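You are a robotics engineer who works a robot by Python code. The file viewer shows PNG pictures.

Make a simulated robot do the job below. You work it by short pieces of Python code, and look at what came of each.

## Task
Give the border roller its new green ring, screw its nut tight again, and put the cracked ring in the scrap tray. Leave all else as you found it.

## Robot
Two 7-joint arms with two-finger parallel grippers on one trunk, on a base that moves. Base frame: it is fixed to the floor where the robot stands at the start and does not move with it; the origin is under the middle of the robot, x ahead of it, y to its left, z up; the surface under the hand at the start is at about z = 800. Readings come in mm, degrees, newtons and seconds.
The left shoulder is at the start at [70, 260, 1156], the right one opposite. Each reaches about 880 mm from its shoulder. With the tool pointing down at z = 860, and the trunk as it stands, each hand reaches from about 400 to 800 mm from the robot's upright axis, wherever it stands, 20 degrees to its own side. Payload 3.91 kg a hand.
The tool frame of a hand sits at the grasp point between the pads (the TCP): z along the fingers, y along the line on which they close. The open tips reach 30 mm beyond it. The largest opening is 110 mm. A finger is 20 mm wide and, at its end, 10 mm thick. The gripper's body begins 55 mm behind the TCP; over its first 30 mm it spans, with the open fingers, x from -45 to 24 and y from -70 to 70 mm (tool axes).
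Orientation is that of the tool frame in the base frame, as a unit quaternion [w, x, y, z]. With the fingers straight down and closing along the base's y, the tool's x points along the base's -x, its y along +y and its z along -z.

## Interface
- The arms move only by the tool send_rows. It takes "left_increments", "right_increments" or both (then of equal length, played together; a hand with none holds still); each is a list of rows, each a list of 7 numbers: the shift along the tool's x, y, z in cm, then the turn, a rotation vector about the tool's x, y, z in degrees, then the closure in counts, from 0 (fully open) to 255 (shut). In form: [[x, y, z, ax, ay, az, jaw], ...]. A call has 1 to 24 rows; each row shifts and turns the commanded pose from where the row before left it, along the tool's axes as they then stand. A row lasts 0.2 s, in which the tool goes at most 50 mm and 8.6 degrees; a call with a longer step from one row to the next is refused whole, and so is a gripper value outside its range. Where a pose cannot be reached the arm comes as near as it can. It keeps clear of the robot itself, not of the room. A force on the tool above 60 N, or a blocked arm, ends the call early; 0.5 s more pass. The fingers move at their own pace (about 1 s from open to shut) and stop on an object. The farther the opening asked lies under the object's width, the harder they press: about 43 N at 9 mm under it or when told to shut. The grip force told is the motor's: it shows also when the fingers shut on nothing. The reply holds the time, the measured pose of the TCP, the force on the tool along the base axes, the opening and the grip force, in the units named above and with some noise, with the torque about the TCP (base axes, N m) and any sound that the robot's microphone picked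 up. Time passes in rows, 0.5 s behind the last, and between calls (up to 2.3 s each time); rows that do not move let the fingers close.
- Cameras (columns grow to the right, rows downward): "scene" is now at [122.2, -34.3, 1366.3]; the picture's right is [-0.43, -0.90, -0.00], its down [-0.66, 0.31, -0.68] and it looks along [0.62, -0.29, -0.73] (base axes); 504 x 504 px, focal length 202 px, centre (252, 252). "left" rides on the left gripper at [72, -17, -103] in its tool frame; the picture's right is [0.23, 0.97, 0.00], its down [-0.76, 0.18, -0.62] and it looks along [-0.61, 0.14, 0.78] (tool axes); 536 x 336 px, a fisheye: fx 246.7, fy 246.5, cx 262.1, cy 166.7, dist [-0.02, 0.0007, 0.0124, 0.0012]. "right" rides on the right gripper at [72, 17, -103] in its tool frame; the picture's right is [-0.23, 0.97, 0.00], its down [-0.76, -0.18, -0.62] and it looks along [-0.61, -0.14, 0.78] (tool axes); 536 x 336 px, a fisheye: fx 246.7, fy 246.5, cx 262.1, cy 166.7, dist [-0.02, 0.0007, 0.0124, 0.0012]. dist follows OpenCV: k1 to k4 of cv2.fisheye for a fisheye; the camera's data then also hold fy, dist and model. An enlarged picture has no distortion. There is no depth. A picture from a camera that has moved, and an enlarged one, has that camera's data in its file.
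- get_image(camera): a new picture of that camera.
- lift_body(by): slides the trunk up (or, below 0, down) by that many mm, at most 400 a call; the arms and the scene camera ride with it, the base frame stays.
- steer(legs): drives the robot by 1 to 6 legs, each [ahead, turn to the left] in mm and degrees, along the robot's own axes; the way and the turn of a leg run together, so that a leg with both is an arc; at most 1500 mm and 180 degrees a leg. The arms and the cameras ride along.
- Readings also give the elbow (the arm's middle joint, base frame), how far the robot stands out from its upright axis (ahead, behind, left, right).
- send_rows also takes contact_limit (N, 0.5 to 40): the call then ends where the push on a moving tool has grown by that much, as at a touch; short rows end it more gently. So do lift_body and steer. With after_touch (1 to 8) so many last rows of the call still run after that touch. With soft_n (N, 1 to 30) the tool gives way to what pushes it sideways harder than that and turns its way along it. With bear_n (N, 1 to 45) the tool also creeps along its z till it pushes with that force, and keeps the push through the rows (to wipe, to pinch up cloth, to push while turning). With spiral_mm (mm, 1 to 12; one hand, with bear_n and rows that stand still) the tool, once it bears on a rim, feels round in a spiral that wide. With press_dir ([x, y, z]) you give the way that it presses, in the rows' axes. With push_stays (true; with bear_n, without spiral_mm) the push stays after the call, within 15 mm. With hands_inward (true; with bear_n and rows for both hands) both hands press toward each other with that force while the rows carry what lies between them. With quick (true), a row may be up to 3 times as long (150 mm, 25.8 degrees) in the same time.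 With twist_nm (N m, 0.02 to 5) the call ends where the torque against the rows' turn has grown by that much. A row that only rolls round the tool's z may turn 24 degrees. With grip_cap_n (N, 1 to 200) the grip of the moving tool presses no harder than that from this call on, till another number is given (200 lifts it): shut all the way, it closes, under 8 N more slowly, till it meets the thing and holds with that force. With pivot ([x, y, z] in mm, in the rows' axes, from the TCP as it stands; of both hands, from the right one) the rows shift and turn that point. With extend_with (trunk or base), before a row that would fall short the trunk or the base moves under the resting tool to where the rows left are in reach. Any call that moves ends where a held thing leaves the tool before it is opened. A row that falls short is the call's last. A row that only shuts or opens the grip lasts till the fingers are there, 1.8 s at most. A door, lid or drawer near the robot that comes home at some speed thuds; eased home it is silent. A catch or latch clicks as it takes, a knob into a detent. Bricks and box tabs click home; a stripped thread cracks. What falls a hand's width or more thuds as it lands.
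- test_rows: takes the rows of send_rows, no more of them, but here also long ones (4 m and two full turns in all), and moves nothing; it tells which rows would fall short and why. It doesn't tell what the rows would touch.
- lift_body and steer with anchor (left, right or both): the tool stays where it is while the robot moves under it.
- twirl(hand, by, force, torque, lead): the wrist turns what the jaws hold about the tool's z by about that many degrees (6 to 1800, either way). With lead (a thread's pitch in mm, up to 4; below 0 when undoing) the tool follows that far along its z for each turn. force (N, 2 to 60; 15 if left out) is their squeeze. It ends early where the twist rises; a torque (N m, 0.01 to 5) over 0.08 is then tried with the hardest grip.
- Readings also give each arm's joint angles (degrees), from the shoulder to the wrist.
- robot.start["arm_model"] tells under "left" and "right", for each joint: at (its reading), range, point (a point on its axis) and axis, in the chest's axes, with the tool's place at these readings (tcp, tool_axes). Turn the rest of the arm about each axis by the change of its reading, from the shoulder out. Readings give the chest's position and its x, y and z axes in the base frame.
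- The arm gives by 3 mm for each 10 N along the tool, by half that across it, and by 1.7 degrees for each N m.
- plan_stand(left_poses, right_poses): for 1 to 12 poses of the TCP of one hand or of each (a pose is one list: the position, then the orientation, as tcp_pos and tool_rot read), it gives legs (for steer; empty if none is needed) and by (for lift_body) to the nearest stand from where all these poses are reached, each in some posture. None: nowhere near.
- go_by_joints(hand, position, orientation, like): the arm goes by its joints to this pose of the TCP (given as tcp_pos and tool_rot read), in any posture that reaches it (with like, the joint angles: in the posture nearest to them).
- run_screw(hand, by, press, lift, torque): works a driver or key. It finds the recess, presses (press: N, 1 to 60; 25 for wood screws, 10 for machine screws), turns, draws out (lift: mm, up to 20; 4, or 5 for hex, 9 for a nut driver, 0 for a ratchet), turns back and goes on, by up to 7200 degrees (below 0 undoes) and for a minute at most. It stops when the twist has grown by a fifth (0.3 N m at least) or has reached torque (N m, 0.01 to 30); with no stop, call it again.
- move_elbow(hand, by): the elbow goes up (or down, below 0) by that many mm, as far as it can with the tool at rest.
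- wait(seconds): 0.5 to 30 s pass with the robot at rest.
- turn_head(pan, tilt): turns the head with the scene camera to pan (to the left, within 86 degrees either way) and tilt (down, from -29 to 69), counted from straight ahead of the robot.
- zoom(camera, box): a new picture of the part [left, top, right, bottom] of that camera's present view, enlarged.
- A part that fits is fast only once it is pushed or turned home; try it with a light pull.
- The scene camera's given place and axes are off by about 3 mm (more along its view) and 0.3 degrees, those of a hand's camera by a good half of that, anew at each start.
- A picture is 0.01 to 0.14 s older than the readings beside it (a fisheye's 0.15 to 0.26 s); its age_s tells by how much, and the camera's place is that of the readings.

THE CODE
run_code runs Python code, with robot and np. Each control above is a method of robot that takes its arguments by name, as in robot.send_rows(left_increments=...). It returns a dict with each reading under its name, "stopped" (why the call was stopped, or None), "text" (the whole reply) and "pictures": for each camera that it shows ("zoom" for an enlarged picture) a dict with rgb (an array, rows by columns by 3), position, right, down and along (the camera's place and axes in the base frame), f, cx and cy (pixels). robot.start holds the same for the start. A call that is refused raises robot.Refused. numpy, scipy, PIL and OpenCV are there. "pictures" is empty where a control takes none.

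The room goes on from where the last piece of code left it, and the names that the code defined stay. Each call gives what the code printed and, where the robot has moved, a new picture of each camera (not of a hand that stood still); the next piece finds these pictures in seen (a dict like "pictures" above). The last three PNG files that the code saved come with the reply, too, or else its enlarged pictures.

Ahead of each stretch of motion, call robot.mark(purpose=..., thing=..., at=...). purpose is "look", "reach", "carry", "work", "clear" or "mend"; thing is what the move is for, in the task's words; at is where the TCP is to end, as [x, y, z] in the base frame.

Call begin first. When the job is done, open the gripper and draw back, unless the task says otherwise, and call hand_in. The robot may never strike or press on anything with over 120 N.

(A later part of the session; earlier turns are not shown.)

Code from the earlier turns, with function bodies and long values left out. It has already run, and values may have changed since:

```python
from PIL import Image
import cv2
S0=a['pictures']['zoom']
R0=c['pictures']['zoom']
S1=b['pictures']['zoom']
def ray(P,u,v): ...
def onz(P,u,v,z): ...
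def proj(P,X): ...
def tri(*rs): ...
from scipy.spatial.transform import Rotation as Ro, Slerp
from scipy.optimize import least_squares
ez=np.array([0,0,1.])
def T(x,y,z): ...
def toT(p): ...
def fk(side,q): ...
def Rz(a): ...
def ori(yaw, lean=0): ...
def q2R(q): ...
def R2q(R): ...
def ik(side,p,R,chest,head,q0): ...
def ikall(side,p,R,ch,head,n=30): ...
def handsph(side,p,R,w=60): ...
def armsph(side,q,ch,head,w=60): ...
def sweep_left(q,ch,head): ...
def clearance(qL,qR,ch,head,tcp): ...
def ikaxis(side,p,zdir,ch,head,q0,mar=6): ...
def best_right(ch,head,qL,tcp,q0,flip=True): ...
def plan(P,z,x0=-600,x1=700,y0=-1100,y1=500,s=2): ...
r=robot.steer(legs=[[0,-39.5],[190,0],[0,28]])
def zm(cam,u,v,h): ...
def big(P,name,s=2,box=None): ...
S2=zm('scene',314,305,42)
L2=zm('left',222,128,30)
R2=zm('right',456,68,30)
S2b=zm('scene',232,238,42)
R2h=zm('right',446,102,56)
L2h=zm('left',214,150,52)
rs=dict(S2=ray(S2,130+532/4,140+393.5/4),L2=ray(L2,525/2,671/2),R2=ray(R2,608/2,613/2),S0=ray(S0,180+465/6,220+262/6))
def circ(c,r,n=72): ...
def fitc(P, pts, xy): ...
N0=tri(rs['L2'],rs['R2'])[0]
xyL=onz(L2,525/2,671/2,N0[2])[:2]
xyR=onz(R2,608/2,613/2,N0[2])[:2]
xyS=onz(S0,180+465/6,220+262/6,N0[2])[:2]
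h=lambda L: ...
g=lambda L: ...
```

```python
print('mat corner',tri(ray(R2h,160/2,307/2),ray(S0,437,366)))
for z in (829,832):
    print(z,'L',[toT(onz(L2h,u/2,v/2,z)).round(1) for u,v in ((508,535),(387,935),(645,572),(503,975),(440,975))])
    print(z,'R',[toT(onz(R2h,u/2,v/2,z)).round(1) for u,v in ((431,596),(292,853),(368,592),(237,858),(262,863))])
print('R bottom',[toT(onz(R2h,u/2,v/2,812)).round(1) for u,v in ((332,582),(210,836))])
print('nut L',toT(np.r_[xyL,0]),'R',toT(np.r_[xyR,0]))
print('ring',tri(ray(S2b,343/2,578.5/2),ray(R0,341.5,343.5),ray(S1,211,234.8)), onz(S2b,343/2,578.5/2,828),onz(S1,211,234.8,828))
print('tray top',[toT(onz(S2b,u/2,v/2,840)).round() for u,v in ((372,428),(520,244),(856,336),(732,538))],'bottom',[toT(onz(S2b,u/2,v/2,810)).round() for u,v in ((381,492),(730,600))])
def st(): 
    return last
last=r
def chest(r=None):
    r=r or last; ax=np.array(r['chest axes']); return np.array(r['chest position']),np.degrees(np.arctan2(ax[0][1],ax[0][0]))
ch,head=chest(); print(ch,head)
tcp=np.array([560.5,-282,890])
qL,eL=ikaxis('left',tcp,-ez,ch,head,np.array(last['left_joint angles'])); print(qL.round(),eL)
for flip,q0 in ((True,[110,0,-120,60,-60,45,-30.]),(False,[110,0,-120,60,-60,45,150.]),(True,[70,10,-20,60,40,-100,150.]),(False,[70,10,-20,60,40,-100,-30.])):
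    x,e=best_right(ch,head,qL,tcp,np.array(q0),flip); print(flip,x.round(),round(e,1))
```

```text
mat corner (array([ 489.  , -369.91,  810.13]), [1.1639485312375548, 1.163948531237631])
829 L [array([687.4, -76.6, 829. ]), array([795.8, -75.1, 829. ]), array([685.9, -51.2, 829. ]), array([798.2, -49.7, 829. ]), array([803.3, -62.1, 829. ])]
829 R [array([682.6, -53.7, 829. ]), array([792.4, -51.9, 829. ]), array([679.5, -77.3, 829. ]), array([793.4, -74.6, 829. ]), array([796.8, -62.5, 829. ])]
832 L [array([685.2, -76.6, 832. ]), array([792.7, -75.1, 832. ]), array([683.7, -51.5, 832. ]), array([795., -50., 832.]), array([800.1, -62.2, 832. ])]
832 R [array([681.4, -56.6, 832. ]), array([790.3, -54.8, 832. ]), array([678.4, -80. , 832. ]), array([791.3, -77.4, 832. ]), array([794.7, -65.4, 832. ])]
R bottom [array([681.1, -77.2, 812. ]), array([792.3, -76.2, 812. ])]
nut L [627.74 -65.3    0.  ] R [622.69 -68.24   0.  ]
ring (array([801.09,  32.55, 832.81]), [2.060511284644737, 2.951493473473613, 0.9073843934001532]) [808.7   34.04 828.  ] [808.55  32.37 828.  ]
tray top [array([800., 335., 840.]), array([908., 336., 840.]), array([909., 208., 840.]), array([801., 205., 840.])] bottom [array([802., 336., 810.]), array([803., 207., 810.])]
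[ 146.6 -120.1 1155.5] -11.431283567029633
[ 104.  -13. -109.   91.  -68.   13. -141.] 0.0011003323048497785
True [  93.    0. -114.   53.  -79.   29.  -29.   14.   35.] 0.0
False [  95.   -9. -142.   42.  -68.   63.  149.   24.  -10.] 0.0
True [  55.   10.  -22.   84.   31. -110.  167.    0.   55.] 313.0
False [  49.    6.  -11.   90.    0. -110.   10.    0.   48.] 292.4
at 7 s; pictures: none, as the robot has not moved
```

```python
from scipy.interpolate import CubicSpline
def jaw(w): return float(np.clip(255*(1-w/110),0,255))
def pose(side,r=None):
    r=r or last; return np.array(r[side+'_tcp_pos'],float),q2R(r[side+'_tool_rot'])
def to_rows(p,R,poses):
    rows=[]
    for p1,R1,j in poses:
        rows.append([float(x) for x in np.r_[R.T@(p1-p)/10,np.degrees(Ro.from_matrix(R.T@R1).as_rotvec()),j]]); p,R=p1,R1
    return rows
def curve(pts,rad=40):
    # polyline with rounded corners
    pts=[np.array(p,float) for p in pts]; out=[pts[0]]
    rads=rad if isinstance(rad,(list,tuple)) else [rad]*(len(pts)-2)
    for i in range(1,len(pts)-1):
        a,b,c=pts[i-1],pts[i],pts[i+1]; la,lc=np.linalg.norm(b-a),np.linalg.norm(c-b)
        A=b+(a-b)*min(rads[i-1]/la,1 if i==1 else .5); C=b+(c-b)*min(rads[i-1]/lc,1 if i==len(pts)-2 else .5)
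        for t in np.linspace(0,1,15): out.append((1-t)**2*A+2*t*(1-t)*b+t*t*C)
    out.append(pts[-1]); out=np.array(out); s=np.r_[0,np.cumsum(np.linalg.norm(np.diff(out,axis=0),axis=1)+1e-9)]
    return (lambda u:np.array([np.interp(u*s[-1],s,out[:,k]) for k in range(3)])),s[-1]
def ease(n):
    w=np.minimum(np.minimum(np.arange(1,n+1),np.arange(n,0,-1)),2.5); return np.cumsum(w)/w.sum()
def path(side,pts,R1,j0,j1=None,step=36,rad=40,rspan=(0,1),jspan=(0,1),start=None):
    p0,R0_=start or pose(side); f,L=curve([p0]+list(pts),rad); j1=j0 if j1 is None else j1
    rv=Ro.from_matrix(R1@R0_.T).as_rotvec(); ang=np.degrees(np.linalg.norm(rv))/(rspan[1]-rspan[0])
    for n in range(1,80):
        u=ease(n); m=np.diff(np.r_[0,u]).max()
        if m*L<=step and m*ang<=8.4: break
    sp=lambda x,s:np.clip((x-s[0])/(s[1]-s[0]),0,1)
    return [(f(x),Ro.from_rotvec(rv*sp(x,rspan)).as_matrix()@R0_,j0+(j1-j0)*sp(x,jspan)) for x in u]
def show(r,sides=('left','right')):
    global last
    last={**last,**r}
    print('t',r['time'],'stopped:',r['stopped'])
    for s in sides:
        if s+'_tcp_pos' in r:
            R=q2R(r[s+'_tool_rot'])
            print(s,r[s+'_tcp_pos'],'yaw',round(np.degrees(np.arctan2(-R[0,1],R[1,1])),1),'z',np.round(R[:,2],3).tolist(),'F',r[s+'_ft_force'],'M',r[s+'_wrist_torque'],'w',r[s+'_grip_width'],'f',r[s+'_finger_force'],'q',np.round(r[s+'_joint angles']).tolist())
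    known=('time','left_','right_','trunk travel','robot x','stands out','chest','head pan')
    for l in r['text'].split('\n'):
        if not l.startswith(known) or 'mean' in l: print('  >',l)
def run(side,poses,**kw):
    r=robot.send_rows(**{side+'_increments':to_rows(*pose(side),poses)},**kw); show(r); return r
def test(side,poses):
    print(len(poses),robot.test_rows(**{side+'_increments':to_rows(*pose(side),poses)})['text'])
RH=ori(160.4,-14)
tipH=T(768,-64.6,816); pH=tipH-30*RH[:,2]; preH=pH+np.array([0,0,55.])
print(toT(pH),toT(preH))
p0,Rr0=pose('right')
for sg in (1,-1):
    y0=-11.4; y1=160.4 if sg>0 else 160.4-360
    ps=[(p0+(preH-p0)*t,ori(y0+(y1-y0)*t,-14*t),0) for t in np.linspace(0,1,25)[1:]]
    test('right',ps)
qpre,e,_=ik('right',preH,RH,ch,head,np.array([97,0,-114,53,-79,29,-29.])); print(qpre,e)
q0=np.array(last['right_joint angles']); cL,rL=armsph('left',last['left_joint angles'],ch,head,110)
for t in np.linspace(0,1,11):
    q=q0+(qpre-q0)*t; c,rr=armsph('right',q,ch,head,110); p,R,_=fk('right',q)
    print(round(t,1),toT(Rz(head)@p+ch).round(),(np.linalg.norm(c[:,None]-cL[None],axis=2)-rr[:,None]-rL[None]).min().round(),'max x',max(toT(a)[0]+b for a,b in zip(c,rr)).round(),'min y',min(toT(a)[1]-b for a,b in zip(c,rr)).round())
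```

```text
[775.26 -64.49 845.11] [775.26 -64.49 900.11]
24 right hand would fall short: row 16, 17, 18, 19, 20, 21, 22, 23, 24 (row 16: joint 1, 2 at its end (1 is at the shoulder); short by 18.0 mm and 7.0 degrees; another posture of the arm reaches the last pose; with extend_with the robot looks for a place from which the rows are in reach)
24 right hand would fall short: row 3, 4, 5, 6, 7, 8, 9, 10, 11, 12, 13, 14, 15, 16, 17, 18, 19, 20, 21, 22, 23, 24 (row 3: joint 7 at its end (1 is at the shoulder); short by 16.0 mm and 7.0 degrees; another posture of the arm reaches the last pose; with extend_with the robot looks for a place from which the rows are in reach)
[  99.02    0.21 -115.04   54.44  -82.     34.08  -30.16] 0.0003271313932244922
0.0 [ 621. -405. 1079.] 215.0 max x 676.0 min y -600.0
0.1 [ 629. -473. 1066.] 235.0 max x 680.0 min y -672.0
0.2 [ 632. -511. 1018.] 247.0 max x 684.0 min y -720.0
0.3 [ 640. -507.  951.] 252.0 max x 700.0 min y -739.0
0.4 [ 658. -459.  885.] 249.0 max x 730.0 min y -728.0
0.5 [ 679. -379.  837.] 237.0 max x 765.0 min y -690.0
0.6 [ 695. -287.  813.] 220.0 max x 801.0 min y -628.0
0.7 [ 706. -202.  808.] 197.0 max x 847.0 min y -550.0
0.8 [ 718. -136.  819.] 172.0 max x 874.0 min y -462.0
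0.9 [740. -93. 847.] 135.0 max x 878.0 min y -371.0
1.0 [775. -64. 900.] 78.0 max x 911.0 min y -340.0
at 7 s; pictures: scene
```

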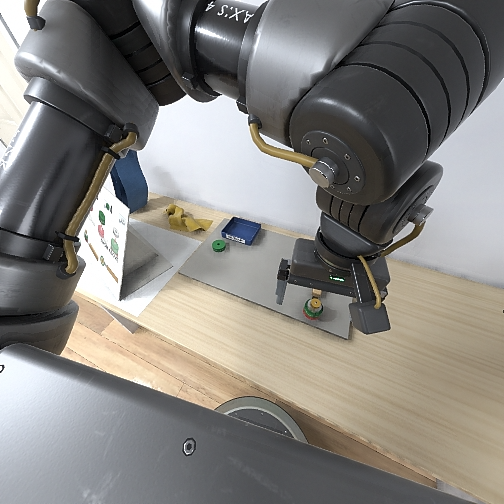

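```python
res=[]
for x_ in (640,700,750):
  for y_ in (-330,-200,-100):
    for z_ in (960,1010,1060):
      for qs in ([100,10,-100,70,-82,20,-30.],[125,10,-145,80,-40,30,-10.]):
        pe=T(x_,y_,z_); qe,e,_=ik('right',pe,ori(160.4,0),ch,head,np.array(qs))
        if e>1: continue
        P=np.array([Rz(head)@fk('right',q0+(qe-q0)*t)[0]+ch for t in np.linspace(0,1,21)])
        d=(pe-p0)/np.linalg.norm(pe-p0)
        res.append((round(min(z_,1079)-P[:,2].min()),round(np.linalg.norm(np.cross(P-p0,d),axis=1).max()),x_,y_,z_,qe.round().tolist()))
res.sort()
for x in res[:14]: print(x)
print([x for x in res if x[2:5]==(750,-100,1010)])
```

```text
(13, 91, 640, -100, 960, [129.0, 7.0, -134.0, 118.0, -40.0, 19.0, 22.0])
(24, 95, 640, -200, 960, [134.0, 19.0, -143.0, 127.0, -39.0, 15.0, 13.0])
(28, 107, 700, -100, 960, [126.0, 7.0, -136.0, 106.0, -42.0, 25.0, 12.0])
(29, 81, 640, -100, 1010, [136.0, 9.0, -132.0, 118.0, -42.0, 27.0, 22.0])
(35, 119, 640, -200, 960, [107.0, 33.0, -99.0, 126.0, -82.0, 12.0, 11.0])
(36, 126, 640, -330, 960, [115.0, 53.0, -108.0, 130.0, -82.0, 12.0, -7.0])
(38, 87, 640, -200, 1010, [141.0, 20.0, -141.0, 126.0, -41.0, 23.0, 13.0])
(38, 122, 640, -100, 960, [105.0, 18.0, -97.0, 116.0, -82.0, 12.0, 16.0])
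(40, 107, 700, -200, 960, [131.0, 19.0, -144.0, 114.0, -41.0, 21.0, 4.0])
(42, 111, 640, -330, 960, [136.0, 42.0, -145.0, 130.0, -55.0, 13.0, -6.0])
(48, 131, 700, -200, 960, [107.0, 32.0, -102.0, 111.0, -82.0, 13.0, -3.0])
(48, 136, 700, -330, 960, [113.0, 50.0, -110.0, 115.0, -82.0, 13.0, -18.0])
(50, 99, 700, -100, 1010, [132.0, 8.0, -134.0, 105.0, -44.0, 31.0, 12.0])
(50, 123, 750, -100, 960, [124.0, 6.0, -138.0, 95.0, -44.0, 30.0, 5.0])
[(72, 117, 750, -100, 1010, [129.0, 6.0, -137.0, 94.0, -46.0, 36.0, 4.0]), (91, 145, 750, -100, 1010, [112.0, 14.0, -105.0, 87.0, -82.0, 22.0, -10.0])]
at 7 s; pictures: none, as the robot has not moved
```

```python
pe=T(690,-150,960); Re=ori(160.4,0)
qe,e,_=ik('right',pe,Re,ch,head,np.array([115,22,-112,110,-68,17,5.])); print(qe.round(),e)
ok=True
for t in np.linspace(0,1,11):
    q=q0+(qe-q0)*t; c,rr=armsph('right',q,ch,head,110); p,R,_=fk('right',q)
    cl=(np.linalg.norm(c[:,None]-cL[None],axis=2)-rr[:,None]-rL[None]).min(); lo=(c[:,2]-rr).min()
    print(round(t,1),toT(Rz(head)@p+ch).round(),cl.round(),'lowest',lo.round(),'min y',min(toT(a)[1]-b for a,b in zip(c,rr)).round())
    ok&=cl>25 and lo>860
if ok:
    robot.mark(purpose="reach", thing="border roller's handle", at=[float(x) for x in pH])
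    r=robot.go_by_joints(hand='right',position=[float(x) for x in pe],orientation=R2q(Re),like=[float(x) for x in qe]); show(r)
```

```text
[ 115.   23. -114.  111.  -69.   16.    5.] 3.877802978028521e-05
0.0 [ 621. -405. 1079.] 215.0 lowest 1047.0 min y -600.0
0.1 [ 612. -458. 1068.] 234.0 lowest 1028.0 min y -664.0
0.2 [ 605. -479. 1034.] 246.0 lowest 987.0 min y -711.0
0.3 [ 609. -465.  991.] 253.0 lowest 940.0 min y -736.0
0.4 [ 621. -419.  953.] 252.0 lowest 902.0 min y -739.0
0.5 [ 636. -353.  929.] 232.0 lowest 884.0 min y -720.0
0.6 [ 647. -279.  920.] 199.0 lowest 885.0 min y -683.0
0.7 [ 650. -214.  922.] 161.0 lowest 891.0 min y -631.0
0.8 [ 653. -168.  927.] 139.0 lowest 887.0 min y -570.0
0.9 [ 663. -146.  937.] 118.0 lowest 895.0 min y -503.0
1.0 [ 690. -150.  960.] 86.0 lowest 928.0 min y -435.0
Traceback (most recent call last):
  File "code19", line 12, in <module>
    r=robot.go_by_joints(hand='right',position=[float(x) for x in pe],orientation=R2q(Re),like=[float(x) for x in qe]); show(r)
Refused: it found no way there; nothing moved
at 7 s; pictures: scene
```

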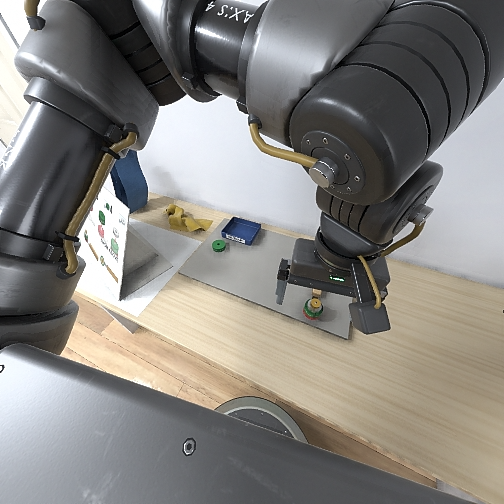

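```python
def check(qa,qb):
    cl=1e9;lo=1e9;tl=0;P=[]
    for t in np.linspace(0,1,21):
        q=qa+(qb-qa)*t; c,rr=armsph('right',q,ch,head,110); p,R,_=fk('right',q); P.append(Rz(head)@p+ch)
        cl=min(cl,(np.linalg.norm(c[:,None]-cL[None],axis=2)-rr[:,None]-rL[None]).min()); lo=min(lo,(c[:,2]-rr).min()); tl=max(tl,np.degrees(np.arccos(-R[2,2])))
    P=np.array(P); d=P[-1]-P[0]; s=np.clip((P-P[0])@d/(d@d),0,1)
    return round(cl),round(lo),round(tl),round(min(P[0,2],P[-1,2])-P[:,2].min()),round(np.linalg.norm(P-P[0]-s[:,None]*d,axis=1).max())
print(check(q0,qe))
for pe,qs in ((T(680,-130,960),[125,15,-128,112,-50,20,12.]),(T(650,-130,960),[128,12,-132,118,-45,19,18.]),(T(650,-200,970),[130,22,-135,125,-46,16,12.]),(T(650,-130,1000),[134,12,-132,118,-45,25,18.])):
    qe,e,_=ik('right',pe,Re,ch,head,np.array(qs)); c_=check(q0,qe); print(toT(pe).round(),qe.round(),c_)
    if c_[0]<25 or c_[1]<880: continue
    try:
        r=robot.go_by_joints(hand='right',position=[float(x) for x in pe],orientation=R2q(Re),like=[float(x) for x in qe]); show(r); break
    except robot.Refused as ex: print(ex)
```

```text
code20:6: RuntimeWarning: invalid value encountered in arccos
  cl=min(cl,(np.linalg.norm(c[:,None]-cL[None],axis=2)-rr[:,None]-rL[None]).min()); lo=min(lo,(c[:,2]-rr).min()); tl=max(tl,np.degrees(np.arccos(-R[2,2])))
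(86, 883, 44, 40, 121)
[ 680. -130.  960.] [ 124.   15. -129.  113.  -51.   20.   11.] (69, 892, 52, 25, 106)
it found no way there; nothing moved
[ 650. -130.  960.] [ 128.   13. -133.  119.  -45.   18.   18.] (48, 901, 54, 16, 97)
it found no way there; nothing moved
[ 650. -200.  970.] [ 131.   23. -136.  125.  -47.   17.   11.] (83, 899, 50, 26, 99)
it found no way there; nothing moved
[ 650. -130. 1000.] [ 134.   13. -132.  119.  -45.   24.   18.] (45, 922, 56, 30, 88)
it found no way there; nothing moved
at 7 s; pictures: scene
```

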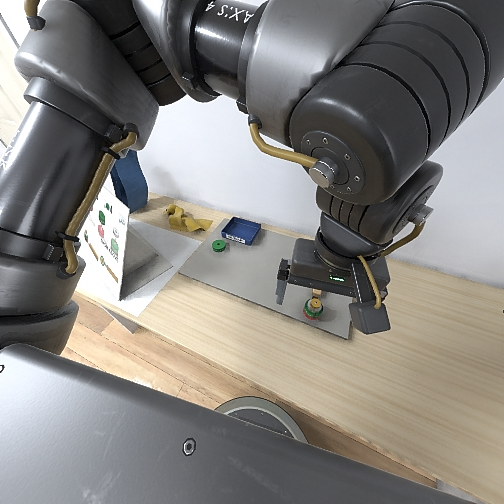

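```python
pe=T(690,-150,960); qe,e,_=ik('right',pe,Re,ch,head,np.array([115,22,-112,110,-68,17,5.]))
def fkb(side,q):
    p,R,_=fk(side,q); return Rz(head)@p+ch,Rz(head)@R
ps=[(*fkb('right',q0+(qe-q0)*t),0) for t in np.linspace(0,1,21)[1:]]
ps+=[(preH,RH,0),(pH,RH,0)]
test('right',ps)
```

```text
22 every row is in reach
at 7 s; pictures: scene
```

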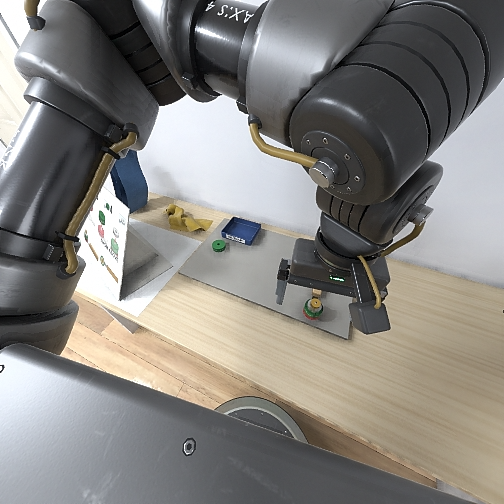

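```python
def resample(dense,step=42,rot=8.3):
    c=[0]
    for (a,A),(b,B) in zip(dense[:-1],dense[1:]):
        c.append(c[-1]+max(np.linalg.norm(b-a)/step,np.degrees(Ro.from_matrix(A.T@B).magnitude())/rot))
    n=int(np.ceil(c[-1])); idx=np.searchsorted(c,np.linspace(0,c[-1],n+1)[1:]-1e-9)
    return [dense[min(i,len(dense)-1)] for i in idx]
def orth(R): return Ro.from_matrix(R).as_matrix()
dense=[fkb('right',q0+(qe-q0)*t) for t in np.linspace(0,1,1500)]; dense=[(p,orth(R)) for p,R in dense]
ps=resample(dense); print(len(ps))
ps=[(p,R,jaw(110-58*min(1,(i+1)/16))) for i,(p,R) in enumerate(ps)]
rows=np.array(to_rows(*pose('right'),ps)); print(np.linalg.norm(rows[:,:3],axis=1).max(),np.linalg.norm(rows[:,3:6],axis=1).max())
t1=robot.test_rows(right_increments=to_rows(*pose('right'),ps[:24]))['text']
t2=robot.test_rows(right_increments=to_rows(*pose('right'),ps[:21]+[ps[-1],(preH,RH,130),(pH,RH,130)]))['text']
print(t1,t2)
if 'every row' in t1 and 'every row' in t2:
    robot.mark(purpose="reach", thing="border roller's handle", at=[float(x) for x in pH])
    r=run('right',ps[:24]); print(toT(r['right_tcp_pos']),toT(r['right_elbow']))
```

```text
24
4.105433875620526 8.426712210090605
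every row is in reach every row is in reach
t 12.0 stopped: None
left [447.0, -221.5, 1077.8] yaw -11.4 z [0.002, 0.002, -1.0] F [0.2, -0.3, -0.8] M [0.01, -0.02, 0.0] w 110.1 f 0.1 q [125.0, -5.0, -85.0, 118.0, -74.0, 32.0, -141.0]
right [593.1, -381.3, 958.8] yaw 160.4 z [-0.002, 0.0, -1.0] F [0.1, -0.9, 0.0] M [0.02, 0.0, 0.0] w 52.1 f 0.1 q [113.0, 23.0, -111.0, 111.0, -71.0, 16.0, 4.0]
  > right joints allow a turn about the tool's z of: [170.0, -180.0]
[ 689.07 -149.45  958.8 ] [ 641.31 -375.49 1287.8 ]
at 12 s; pictures: scene, right
```

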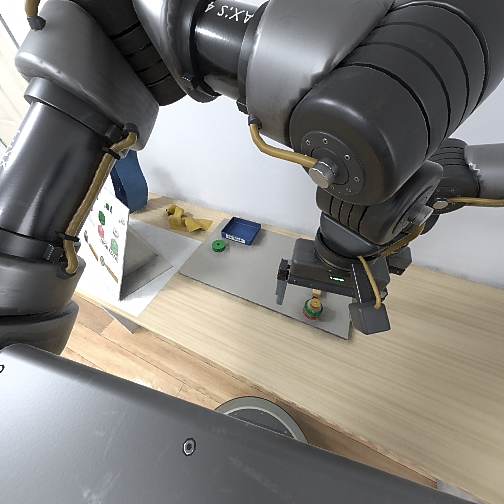

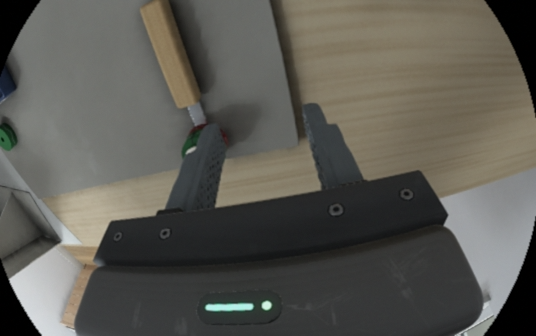

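```python
R3=zm('right',178,62,75)
def draw(P,lines,name,s=2,col=(255,0,255),box=None):
    a=P['rgb']; o=np.zeros(2)
    if box is not None: a=a[box[1]:box[3],box[0]:box[2]]; o=np.array(box[:2])
    im=cv2.resize(np.ascontiguousarray(a),None,fx=s,fy=s,interpolation=cv2.INTER_CUBIC)
    for l in lines: cv2.polylines(im,[np.round(((proj(P,l)-o)*s-.5)*16).astype(np.int32)],False,col,1,cv2.LINE_AA,4)
    Image.fromarray(im).save(name)
def hbox(z): return np.array([T(x,-67+(x-624.5)*.016+y,z) for x,y in ((676,-13),(796,-13),(796,13),(676,13),(676,-13))])
draw(R3,[hbox(810),hbox(832)],'a.png')
R3f=zm('right',265,150,80)
p,R=pose('right')
def fingers(side,w):
    p,R=pose(side); return [np.array([p+R@np.array([x,s*w/2,z]) for x,z in ((10,-30),(10,30),(-10,30),(-10,-30))]) for s in (-1,1)]
draw(R3f,fingers('right',52.1),'b.png')
```

```text
Traceback (most recent call last):
  File "code23", line 2, in <module>
    R3=zm('right',178,62,75)
  File "code14", line 3, in zm
    return robot.zoom(camera=cam, box=[int(u-h),int(v-h),int(u+h),int(v+h)])['pictures']['zoom']
           ~~~~~~~~~~^^^^^^^^^^^^^^^^^^^^^^^^^^^^^^^^^^^^^^^^^^^^^^^^^^^^^^^
Refused: -13 is not a number from 0 to 336
at 12 s; pictures: none, as the robot has not moved
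```

```python
def zm(cam,u,v,h):
    H=504 if cam=='scene' else 336; hv=min(h,v,H-v)
    return robot.zoom(camera=cam, box=[int(round(u-h)),int(round(v-hv)),int(round(u+h)),int(round(v+hv))])['pictures']['zoom']
R3=zm('right',178,62,75)
def draw(P,lines,name,s=2,col=(255,0,255),box=None):
    a=P['rgb']; o=np.zeros(2)
    if box is not None: a=a[box[1]:box[3],box[0]:box[2]]; o=np.array(box[:2])
    im=cv2.resize(np.ascontiguousarray(a),None,fx=s,fy=s,interpolation=cv2.INTER_CUBIC)
    for l in lines: cv2.polylines(im,[np.round(((proj(P,l)-o)*s-.5)*16).astype(np.int32)],False,col,1,cv2.LINE_AA,4)
    Image.fromarray(im).save(name)
def hbox(z): return np.array([T(x,-67+(x-624.5)*.016+y,z) for x,y in ((676,-13),(796,-13),(796,13),(676,13),(676,-13))])
draw(R3,[hbox(810),hbox(832)],'a.png')
R3f=zm('right',265,150,80)
def fingers(side,w):
    p,R=pose(side); return [np.array([p+R@np.array([x,s*w/2,z]) for x,z in ((10,-30),(10,30),(-10,30),(-10,-30))]) for s in (-1,1)]
draw(R3f,fingers('right',52.1),'b.png')
```

```text
at 12 s; pictures: a.png, b.png
```

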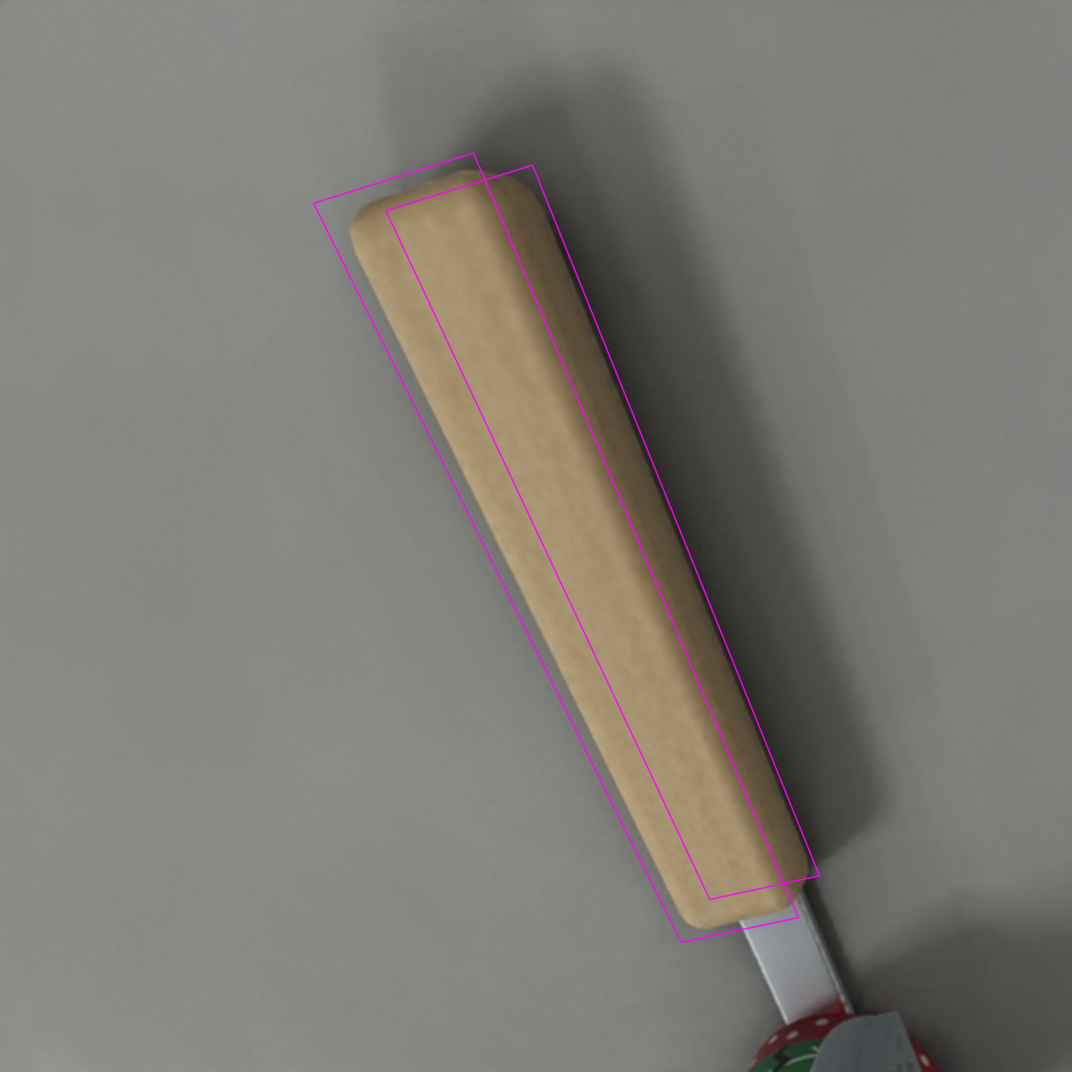

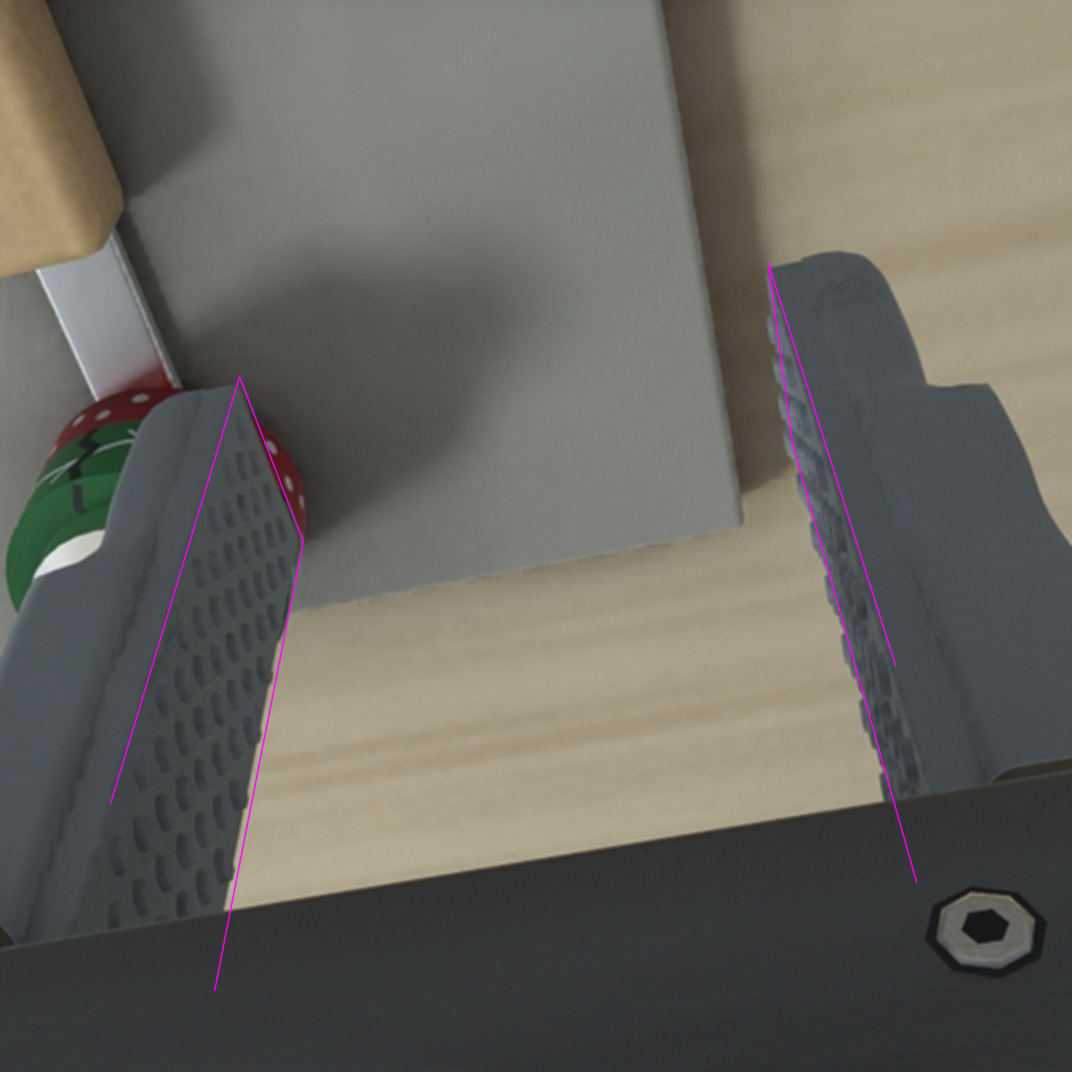

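```python
RH=ori(160.1,-14)
tipH=T(768,-65.4,816.5); pH=tipH-30*RH[:,2]; preH=pH+np.array([0,0,60.])
ps=path('right',[preH,pH],RH,jaw(52),step=30,rad=35,rspan=(0,.7))
t1=robot.test_rows(right_increments=to_rows(*pose('right'),ps))['text']; print(len(ps),t1)
if 'every row' in t1:
    robot.mark(purpose="reach", thing="border roller's handle", at=[float(x) for x in pH])
    r=run('right',ps); print(pH,toT(r['right_tcp_pos']),toT(r['right_elbow']))
    ch,head=chest(); print(ch,head)
    qL,eL=ikaxis('left',tcp,-ez,ch,head,np.array(last['left_joint angles']))
    print(clearance(qL,np.array(r['right_joint angles']),ch,head,tcp).round())
    R4=zm('right',265,150,80); draw(R4,fingers('right',r['right_grip_width'])+[hbox(810),hbox(832)],'a.png')
```

```text
8 every row is in reach
t 14.1 stopped: None
left [447.7, -221.0, 1079.7] yaw -11.4 z [0.002, -0.0, -1.0] F [0.9, 0.0, 0.7] M [0.01, -0.01, 0.03] w 110.1 f 0.0 q [125.0, -5.0, -85.0, 118.0, -74.0, 32.0, -141.0]
right [703.2, -333.6, 846.3] yaw 160.0 z [-0.225, 0.086, -0.971] F [0.3, 0.5, 0.6] M [0.0, 0.01, -0.02] w 52.1 f 0.1 q [97.0, -0.0, -125.0, 57.0, -69.0, 37.0, -23.0]
  > right joints allow a turn about the tool's z of: [200.0, -170.0]
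[ 703.28 -332.69  845.61] [775.5  -66.21 846.3 ] [ 658.39 -217.29 1187.3 ]
[ 147.3 -119.7 1156.7] -11.443651224789821
[128. 115. 104.  95. 128. 115. 104.  95.  60.  52.  52.  60.  88.  82.
  82.  87.  52.  49.  52.  38. 131. 113.  45.  52.  45.  35.  32.  44.
  68. 129. 200.]
at 14 s; pictures: scene, right, a.png
```

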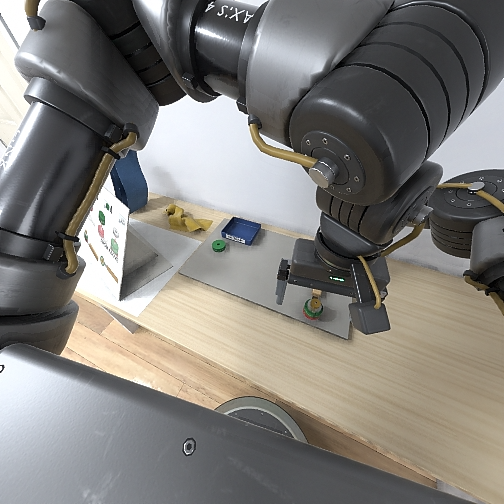

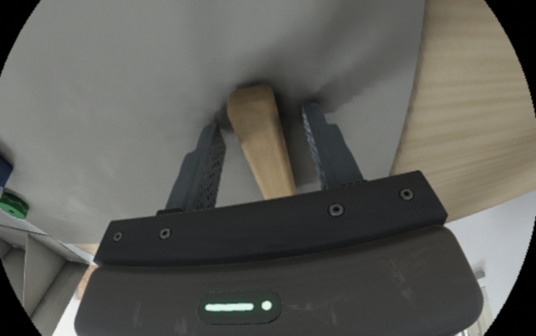

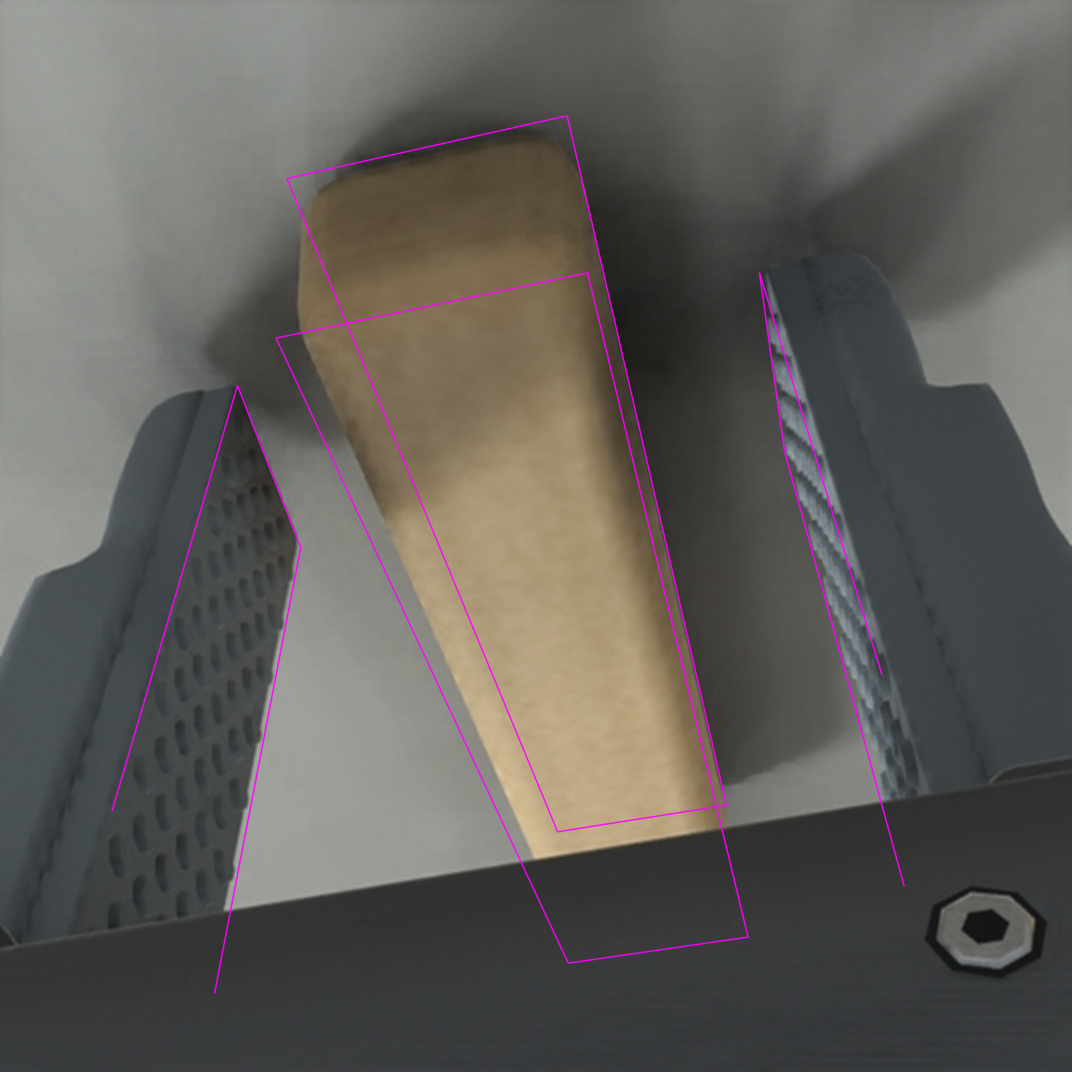

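```python
robot.mark(purpose="work", thing="border roller's handle", at=[float(x) for x in pH-[0,0,2.5]])
d=RH.T@np.array([0,0,-2.5])/10
r=robot.send_rows(right_increments=[[0,0,0,0,0,0,255],[float(d[0]),float(d[1]),float(d[2]),0,0,0,255],[0,0,0,0,0,0,255],[0,0,0,0,0,0,255]]); show(r)
CAM={}
for s in ('left','right'):
    P=robot.start['pictures'][s]; p,R=pose(s,robot.start)
    CAM[s]=(R.T@(P['position']-p),R.T@np.stack([P['right'],P['down'],P['along']],1)); print(s,CAM[s][0],np.round(CAM[s][1],4).tolist())
def tool_of(P,s='left'):
    R=np.stack([P['right'],P['down'],P['along']],1)@CAM[s][1].T; R=orth(R); return P['position']-R@CAM[s][0],R
print(tool_of(R4,'right')[0])
L3=zm('left',222,128,30); print(tool_of(L3)[0]); big(L3,'a.png')
```

```text
t 15.4 stopped: None
left [446.5, -221.2, 1079.3] yaw -11.4 z [0.002, -0.0, -1.0] F [0.0, -0.2, 0.1] M [-0.01, 0.06, -0.02] w 110.1 f 0.0 q [125.0, -5.0, -85.0, 118.0, -74.0, 32.0, -141.0]
right [703.5, -333.6, 846.8] yaw 159.9 z [-0.224, 0.088, -0.971] F [0.4, -0.7, 8.0] M [0.01, 0.03, -0.01] w 24.9 f 43.0 q [97.0, -1.0, -125.0, 57.0, -69.0, 38.0, -24.0]
  > left_mean force: [-0.22, 0.46, -0.08]
  > right_mean force: [-0.18, -0.49, 7.77]
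  > right joints allow a turn about the tool's z of: [200.0, -170.0]
left [  72.2  -16.7 -103.2] [[0.2287, -0.7614, -0.6067], [0.9735, 0.1775, 0.1442], [-0.002, -0.6236, 0.7818]]
right [  74.3    18.5  -101.59] [[-0.2279, -0.7606, -0.6081], [0.9737, -0.18, -0.1398], [-0.0032, -0.6239, 0.7815]]
[ 703.83 -332.09  848.08]
[ 447.08 -221.75 1077.57]
at 15 s; pictures: scene, right, a.png
```

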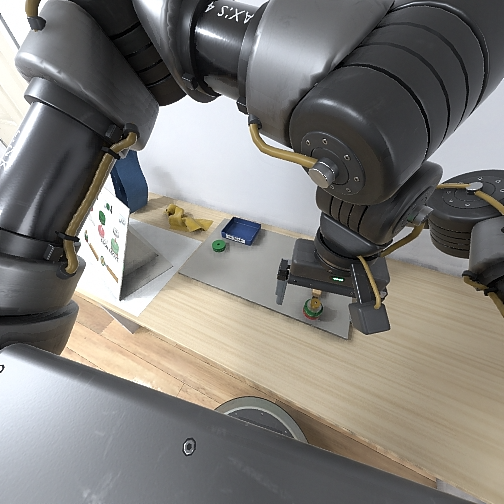

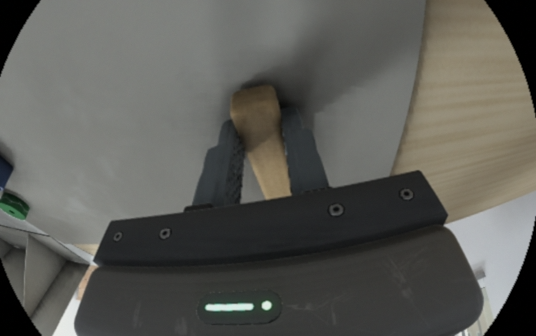

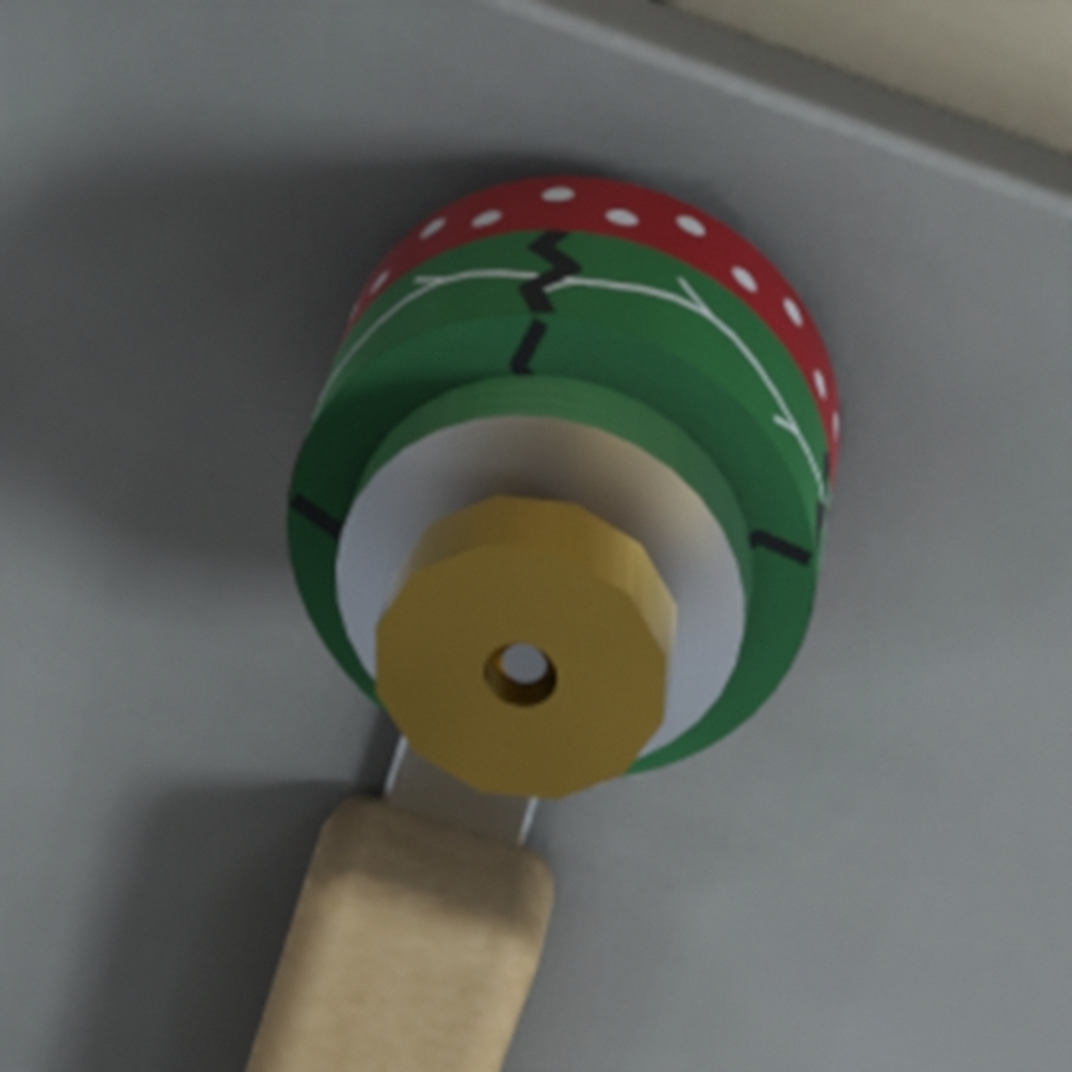

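```python
print(tool_of(L2)[0],tool_of(L3)[0])
CAM['right']=(np.array([72.,17,-103]),CAM['right'][1])
c0=onz(L3,520/2,673/2,868.5)
V=[onz(L3,u/2,v/2,868.5)-c0 for u,v in ((667,655),(664,720),(625,775),(557,800),(478,793),(376,689),(378,626))]
an=[np.degrees(np.arctan2(v[1],v[0]))%30 for v in V]; print(np.round(an,1))
def lp():
    return tool_of(robot.get_image(camera='left')['pictures']['left'])
def go(pts,R1,w0,w1=None,kw={},hold=0,**k):
    s=lp(); ps=path('left',pts,R1,jaw(w0),None if w1 is None else jaw(w1),start=s,**k); ps+=[ps[-1]]*hold
    rows=to_rows(*s,ps); t=robot.test_rows(left_increments=rows)['text']
    if 'every row' not in t: print('NOT RUN',len(rows),t); return None
    r=robot.send_rows(left_increments=rows,**kw); print(len(rows),'rows'); show(r); print('aim',np.round(pts[-1],2),'is',lp()[0]); return r
vert=np.degrees(np.angle(np.mean(np.exp(1j*np.radians(np.array(an)*12)))))/12
yawN=(vert+15+11.4)%30-11.4; print('yaw',yawN)
NUT=np.array([559.5,-282.5])
robot.mark(purpose="reach", thing="nut", at=[559.5,-282.5,890])
r=go([np.r_[NUT,975],np.r_[NUT,912]],ori(yawN),110,42,step=34,rad=50,jspan=(0,.75),rspan=(0,.75))
L4=zm('left',252,140,66); 
def fing(P,w,s='left'):
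    p,R=tool_of(P,s); return [np.array([p+R@np.array([x,k*w/2,z]) for x,z in ((10,-10),(10,30),(-10,30),(-10,-10))]) for k in (-1,1)]
draw(L4,fing(L4,last['left_grip_width']),'a.png')
```

```text
[ 449.2  -222.23 1076.88] [ 447.08 -221.75 1077.57]
[ 9.7 10.2  9.6  9.8  9.4  8.9  9.9]
yaw -5.364461754763164
9 rows
t 18.3 stopped: None
left [558.0, -280.9, 913.4] yaw -5.5 z [-0.002, 0.004, -1.0] F [-0.3, 0.1, 0.3] M [0.01, 0.03, -0.01] w 42.7 f 0.0 q [110.0, -13.0, -112.0, 93.0, -63.0, 18.0, -157.0]
right [703.5, -333.6, 846.8] yaw 159.9 z [-0.224, 0.088, -0.971] F [0.3, -0.5, 6.4] M [-0.01, 0.03, -0.01] w 24.9 f 43.2 q [97.0, -1.0, -125.0, 57.0, -69.0, 38.0, -24.0]
  > left joints allow a turn about the tool's z of: [20.0, -330.0]
aim [ 559.5 -282.5  912. ] is [ 558.61 -280.31  912.02]
at 18 s; pictures: scene, left, a.png
```

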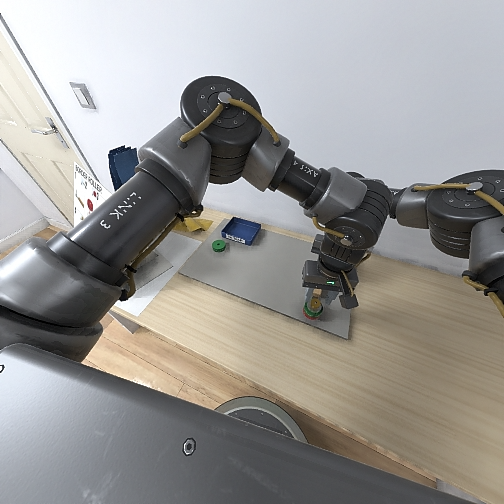

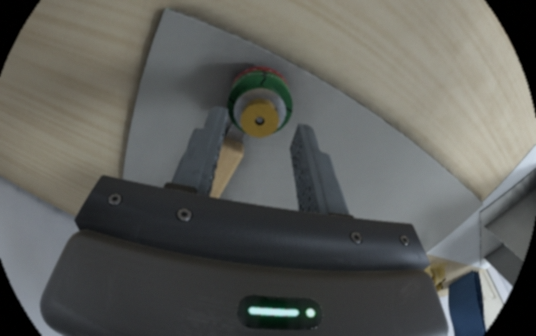

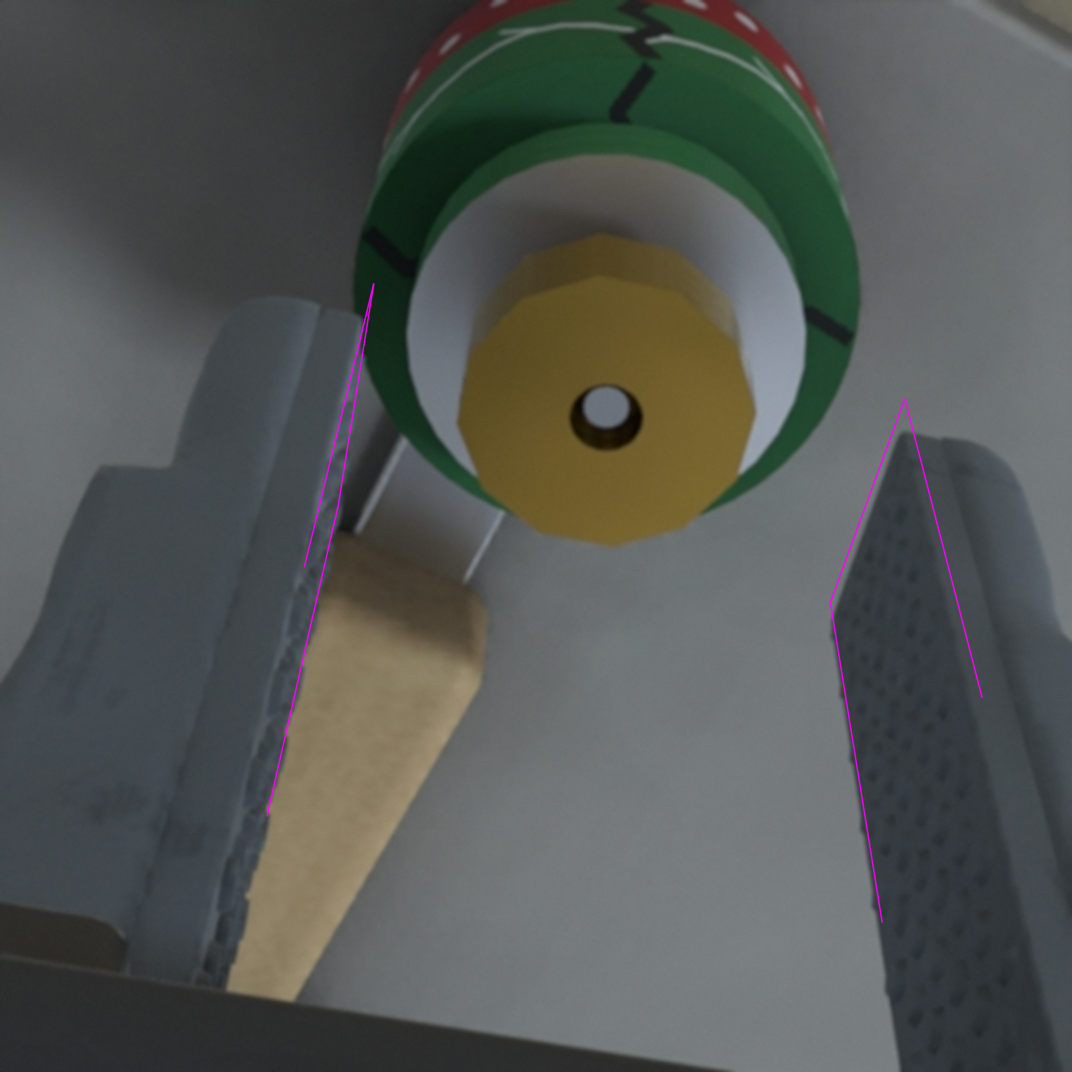

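```python
Ps=[robot.get_image(camera='left') for i in range(8)]
print(Ps[0].keys(),Ps[0]['text'])
print(np.array([tool_of(x['pictures']['left'])[0] for x in Ps]))
print(tool_of(L4)[0],tool_of(seen['left'])[0])
p,R=pose('left'); print(R.T@(seen['left']['position']-p))
for P,uv in ((L4,(606,417)),(L3,(520,673))): print(onz(P,uv[0]/2,uv[1]/2,868.5))
print(tri(ray(L4,303,208.5),ray(L3,260,336.5)))
p,R=tool_of(L4)
for uv in ((362,317),(905,434),(833,612),(340,510)):
    print(R.T@(onz(L4,uv[0]/2,uv[1]/2,p[2]-30)-p))
print('nut in tool',R.T@(onz(L4,303,208.5,868.5)-p))
print('size',np.linalg.norm(onz(L4,458/2,417/2,868.5)-onz(L4,756/2,411/2,868.5)))
S3=zm('scene',316,300,42); big(S3,'a.png')
```

```text
dict_keys(['stopped', 'text', 'taken', 'pictures']) taken
[[ 558.61 -280.31  912.02]
 [ 558.61 -280.31  912.02]
 [ 558.61 -280.31  912.02]
 [ 558.61 -280.31  912.02]
 [ 558.61 -280.31  912.02]
 [ 558.61 -280.31  912.02]
 [ 558.61 -280.31  912.02]
 [ 558.61 -280.31  912.02]]
[ 558.61 -280.31  912.02] [ 558.61 -280.31  912.02]
[  71.68  -16.03 -101.81]
[ 562.57 -280.51  868.5 ]
[ 563.57 -281.11  868.5 ]
(array([ 561.32, -280.61,  871.56]), [0.3329934545823699, 0.33299345458254986])
[  7.11 -21.83  29.94]
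[ 6.94 22.42 30.09]
[-10.94  21.89  30.06]
[-10.41 -21.14  29.91]
nut in tool [-4.05  0.03 43.52]
size 26.355385052033487
at 18 s; pictures: a.png
```

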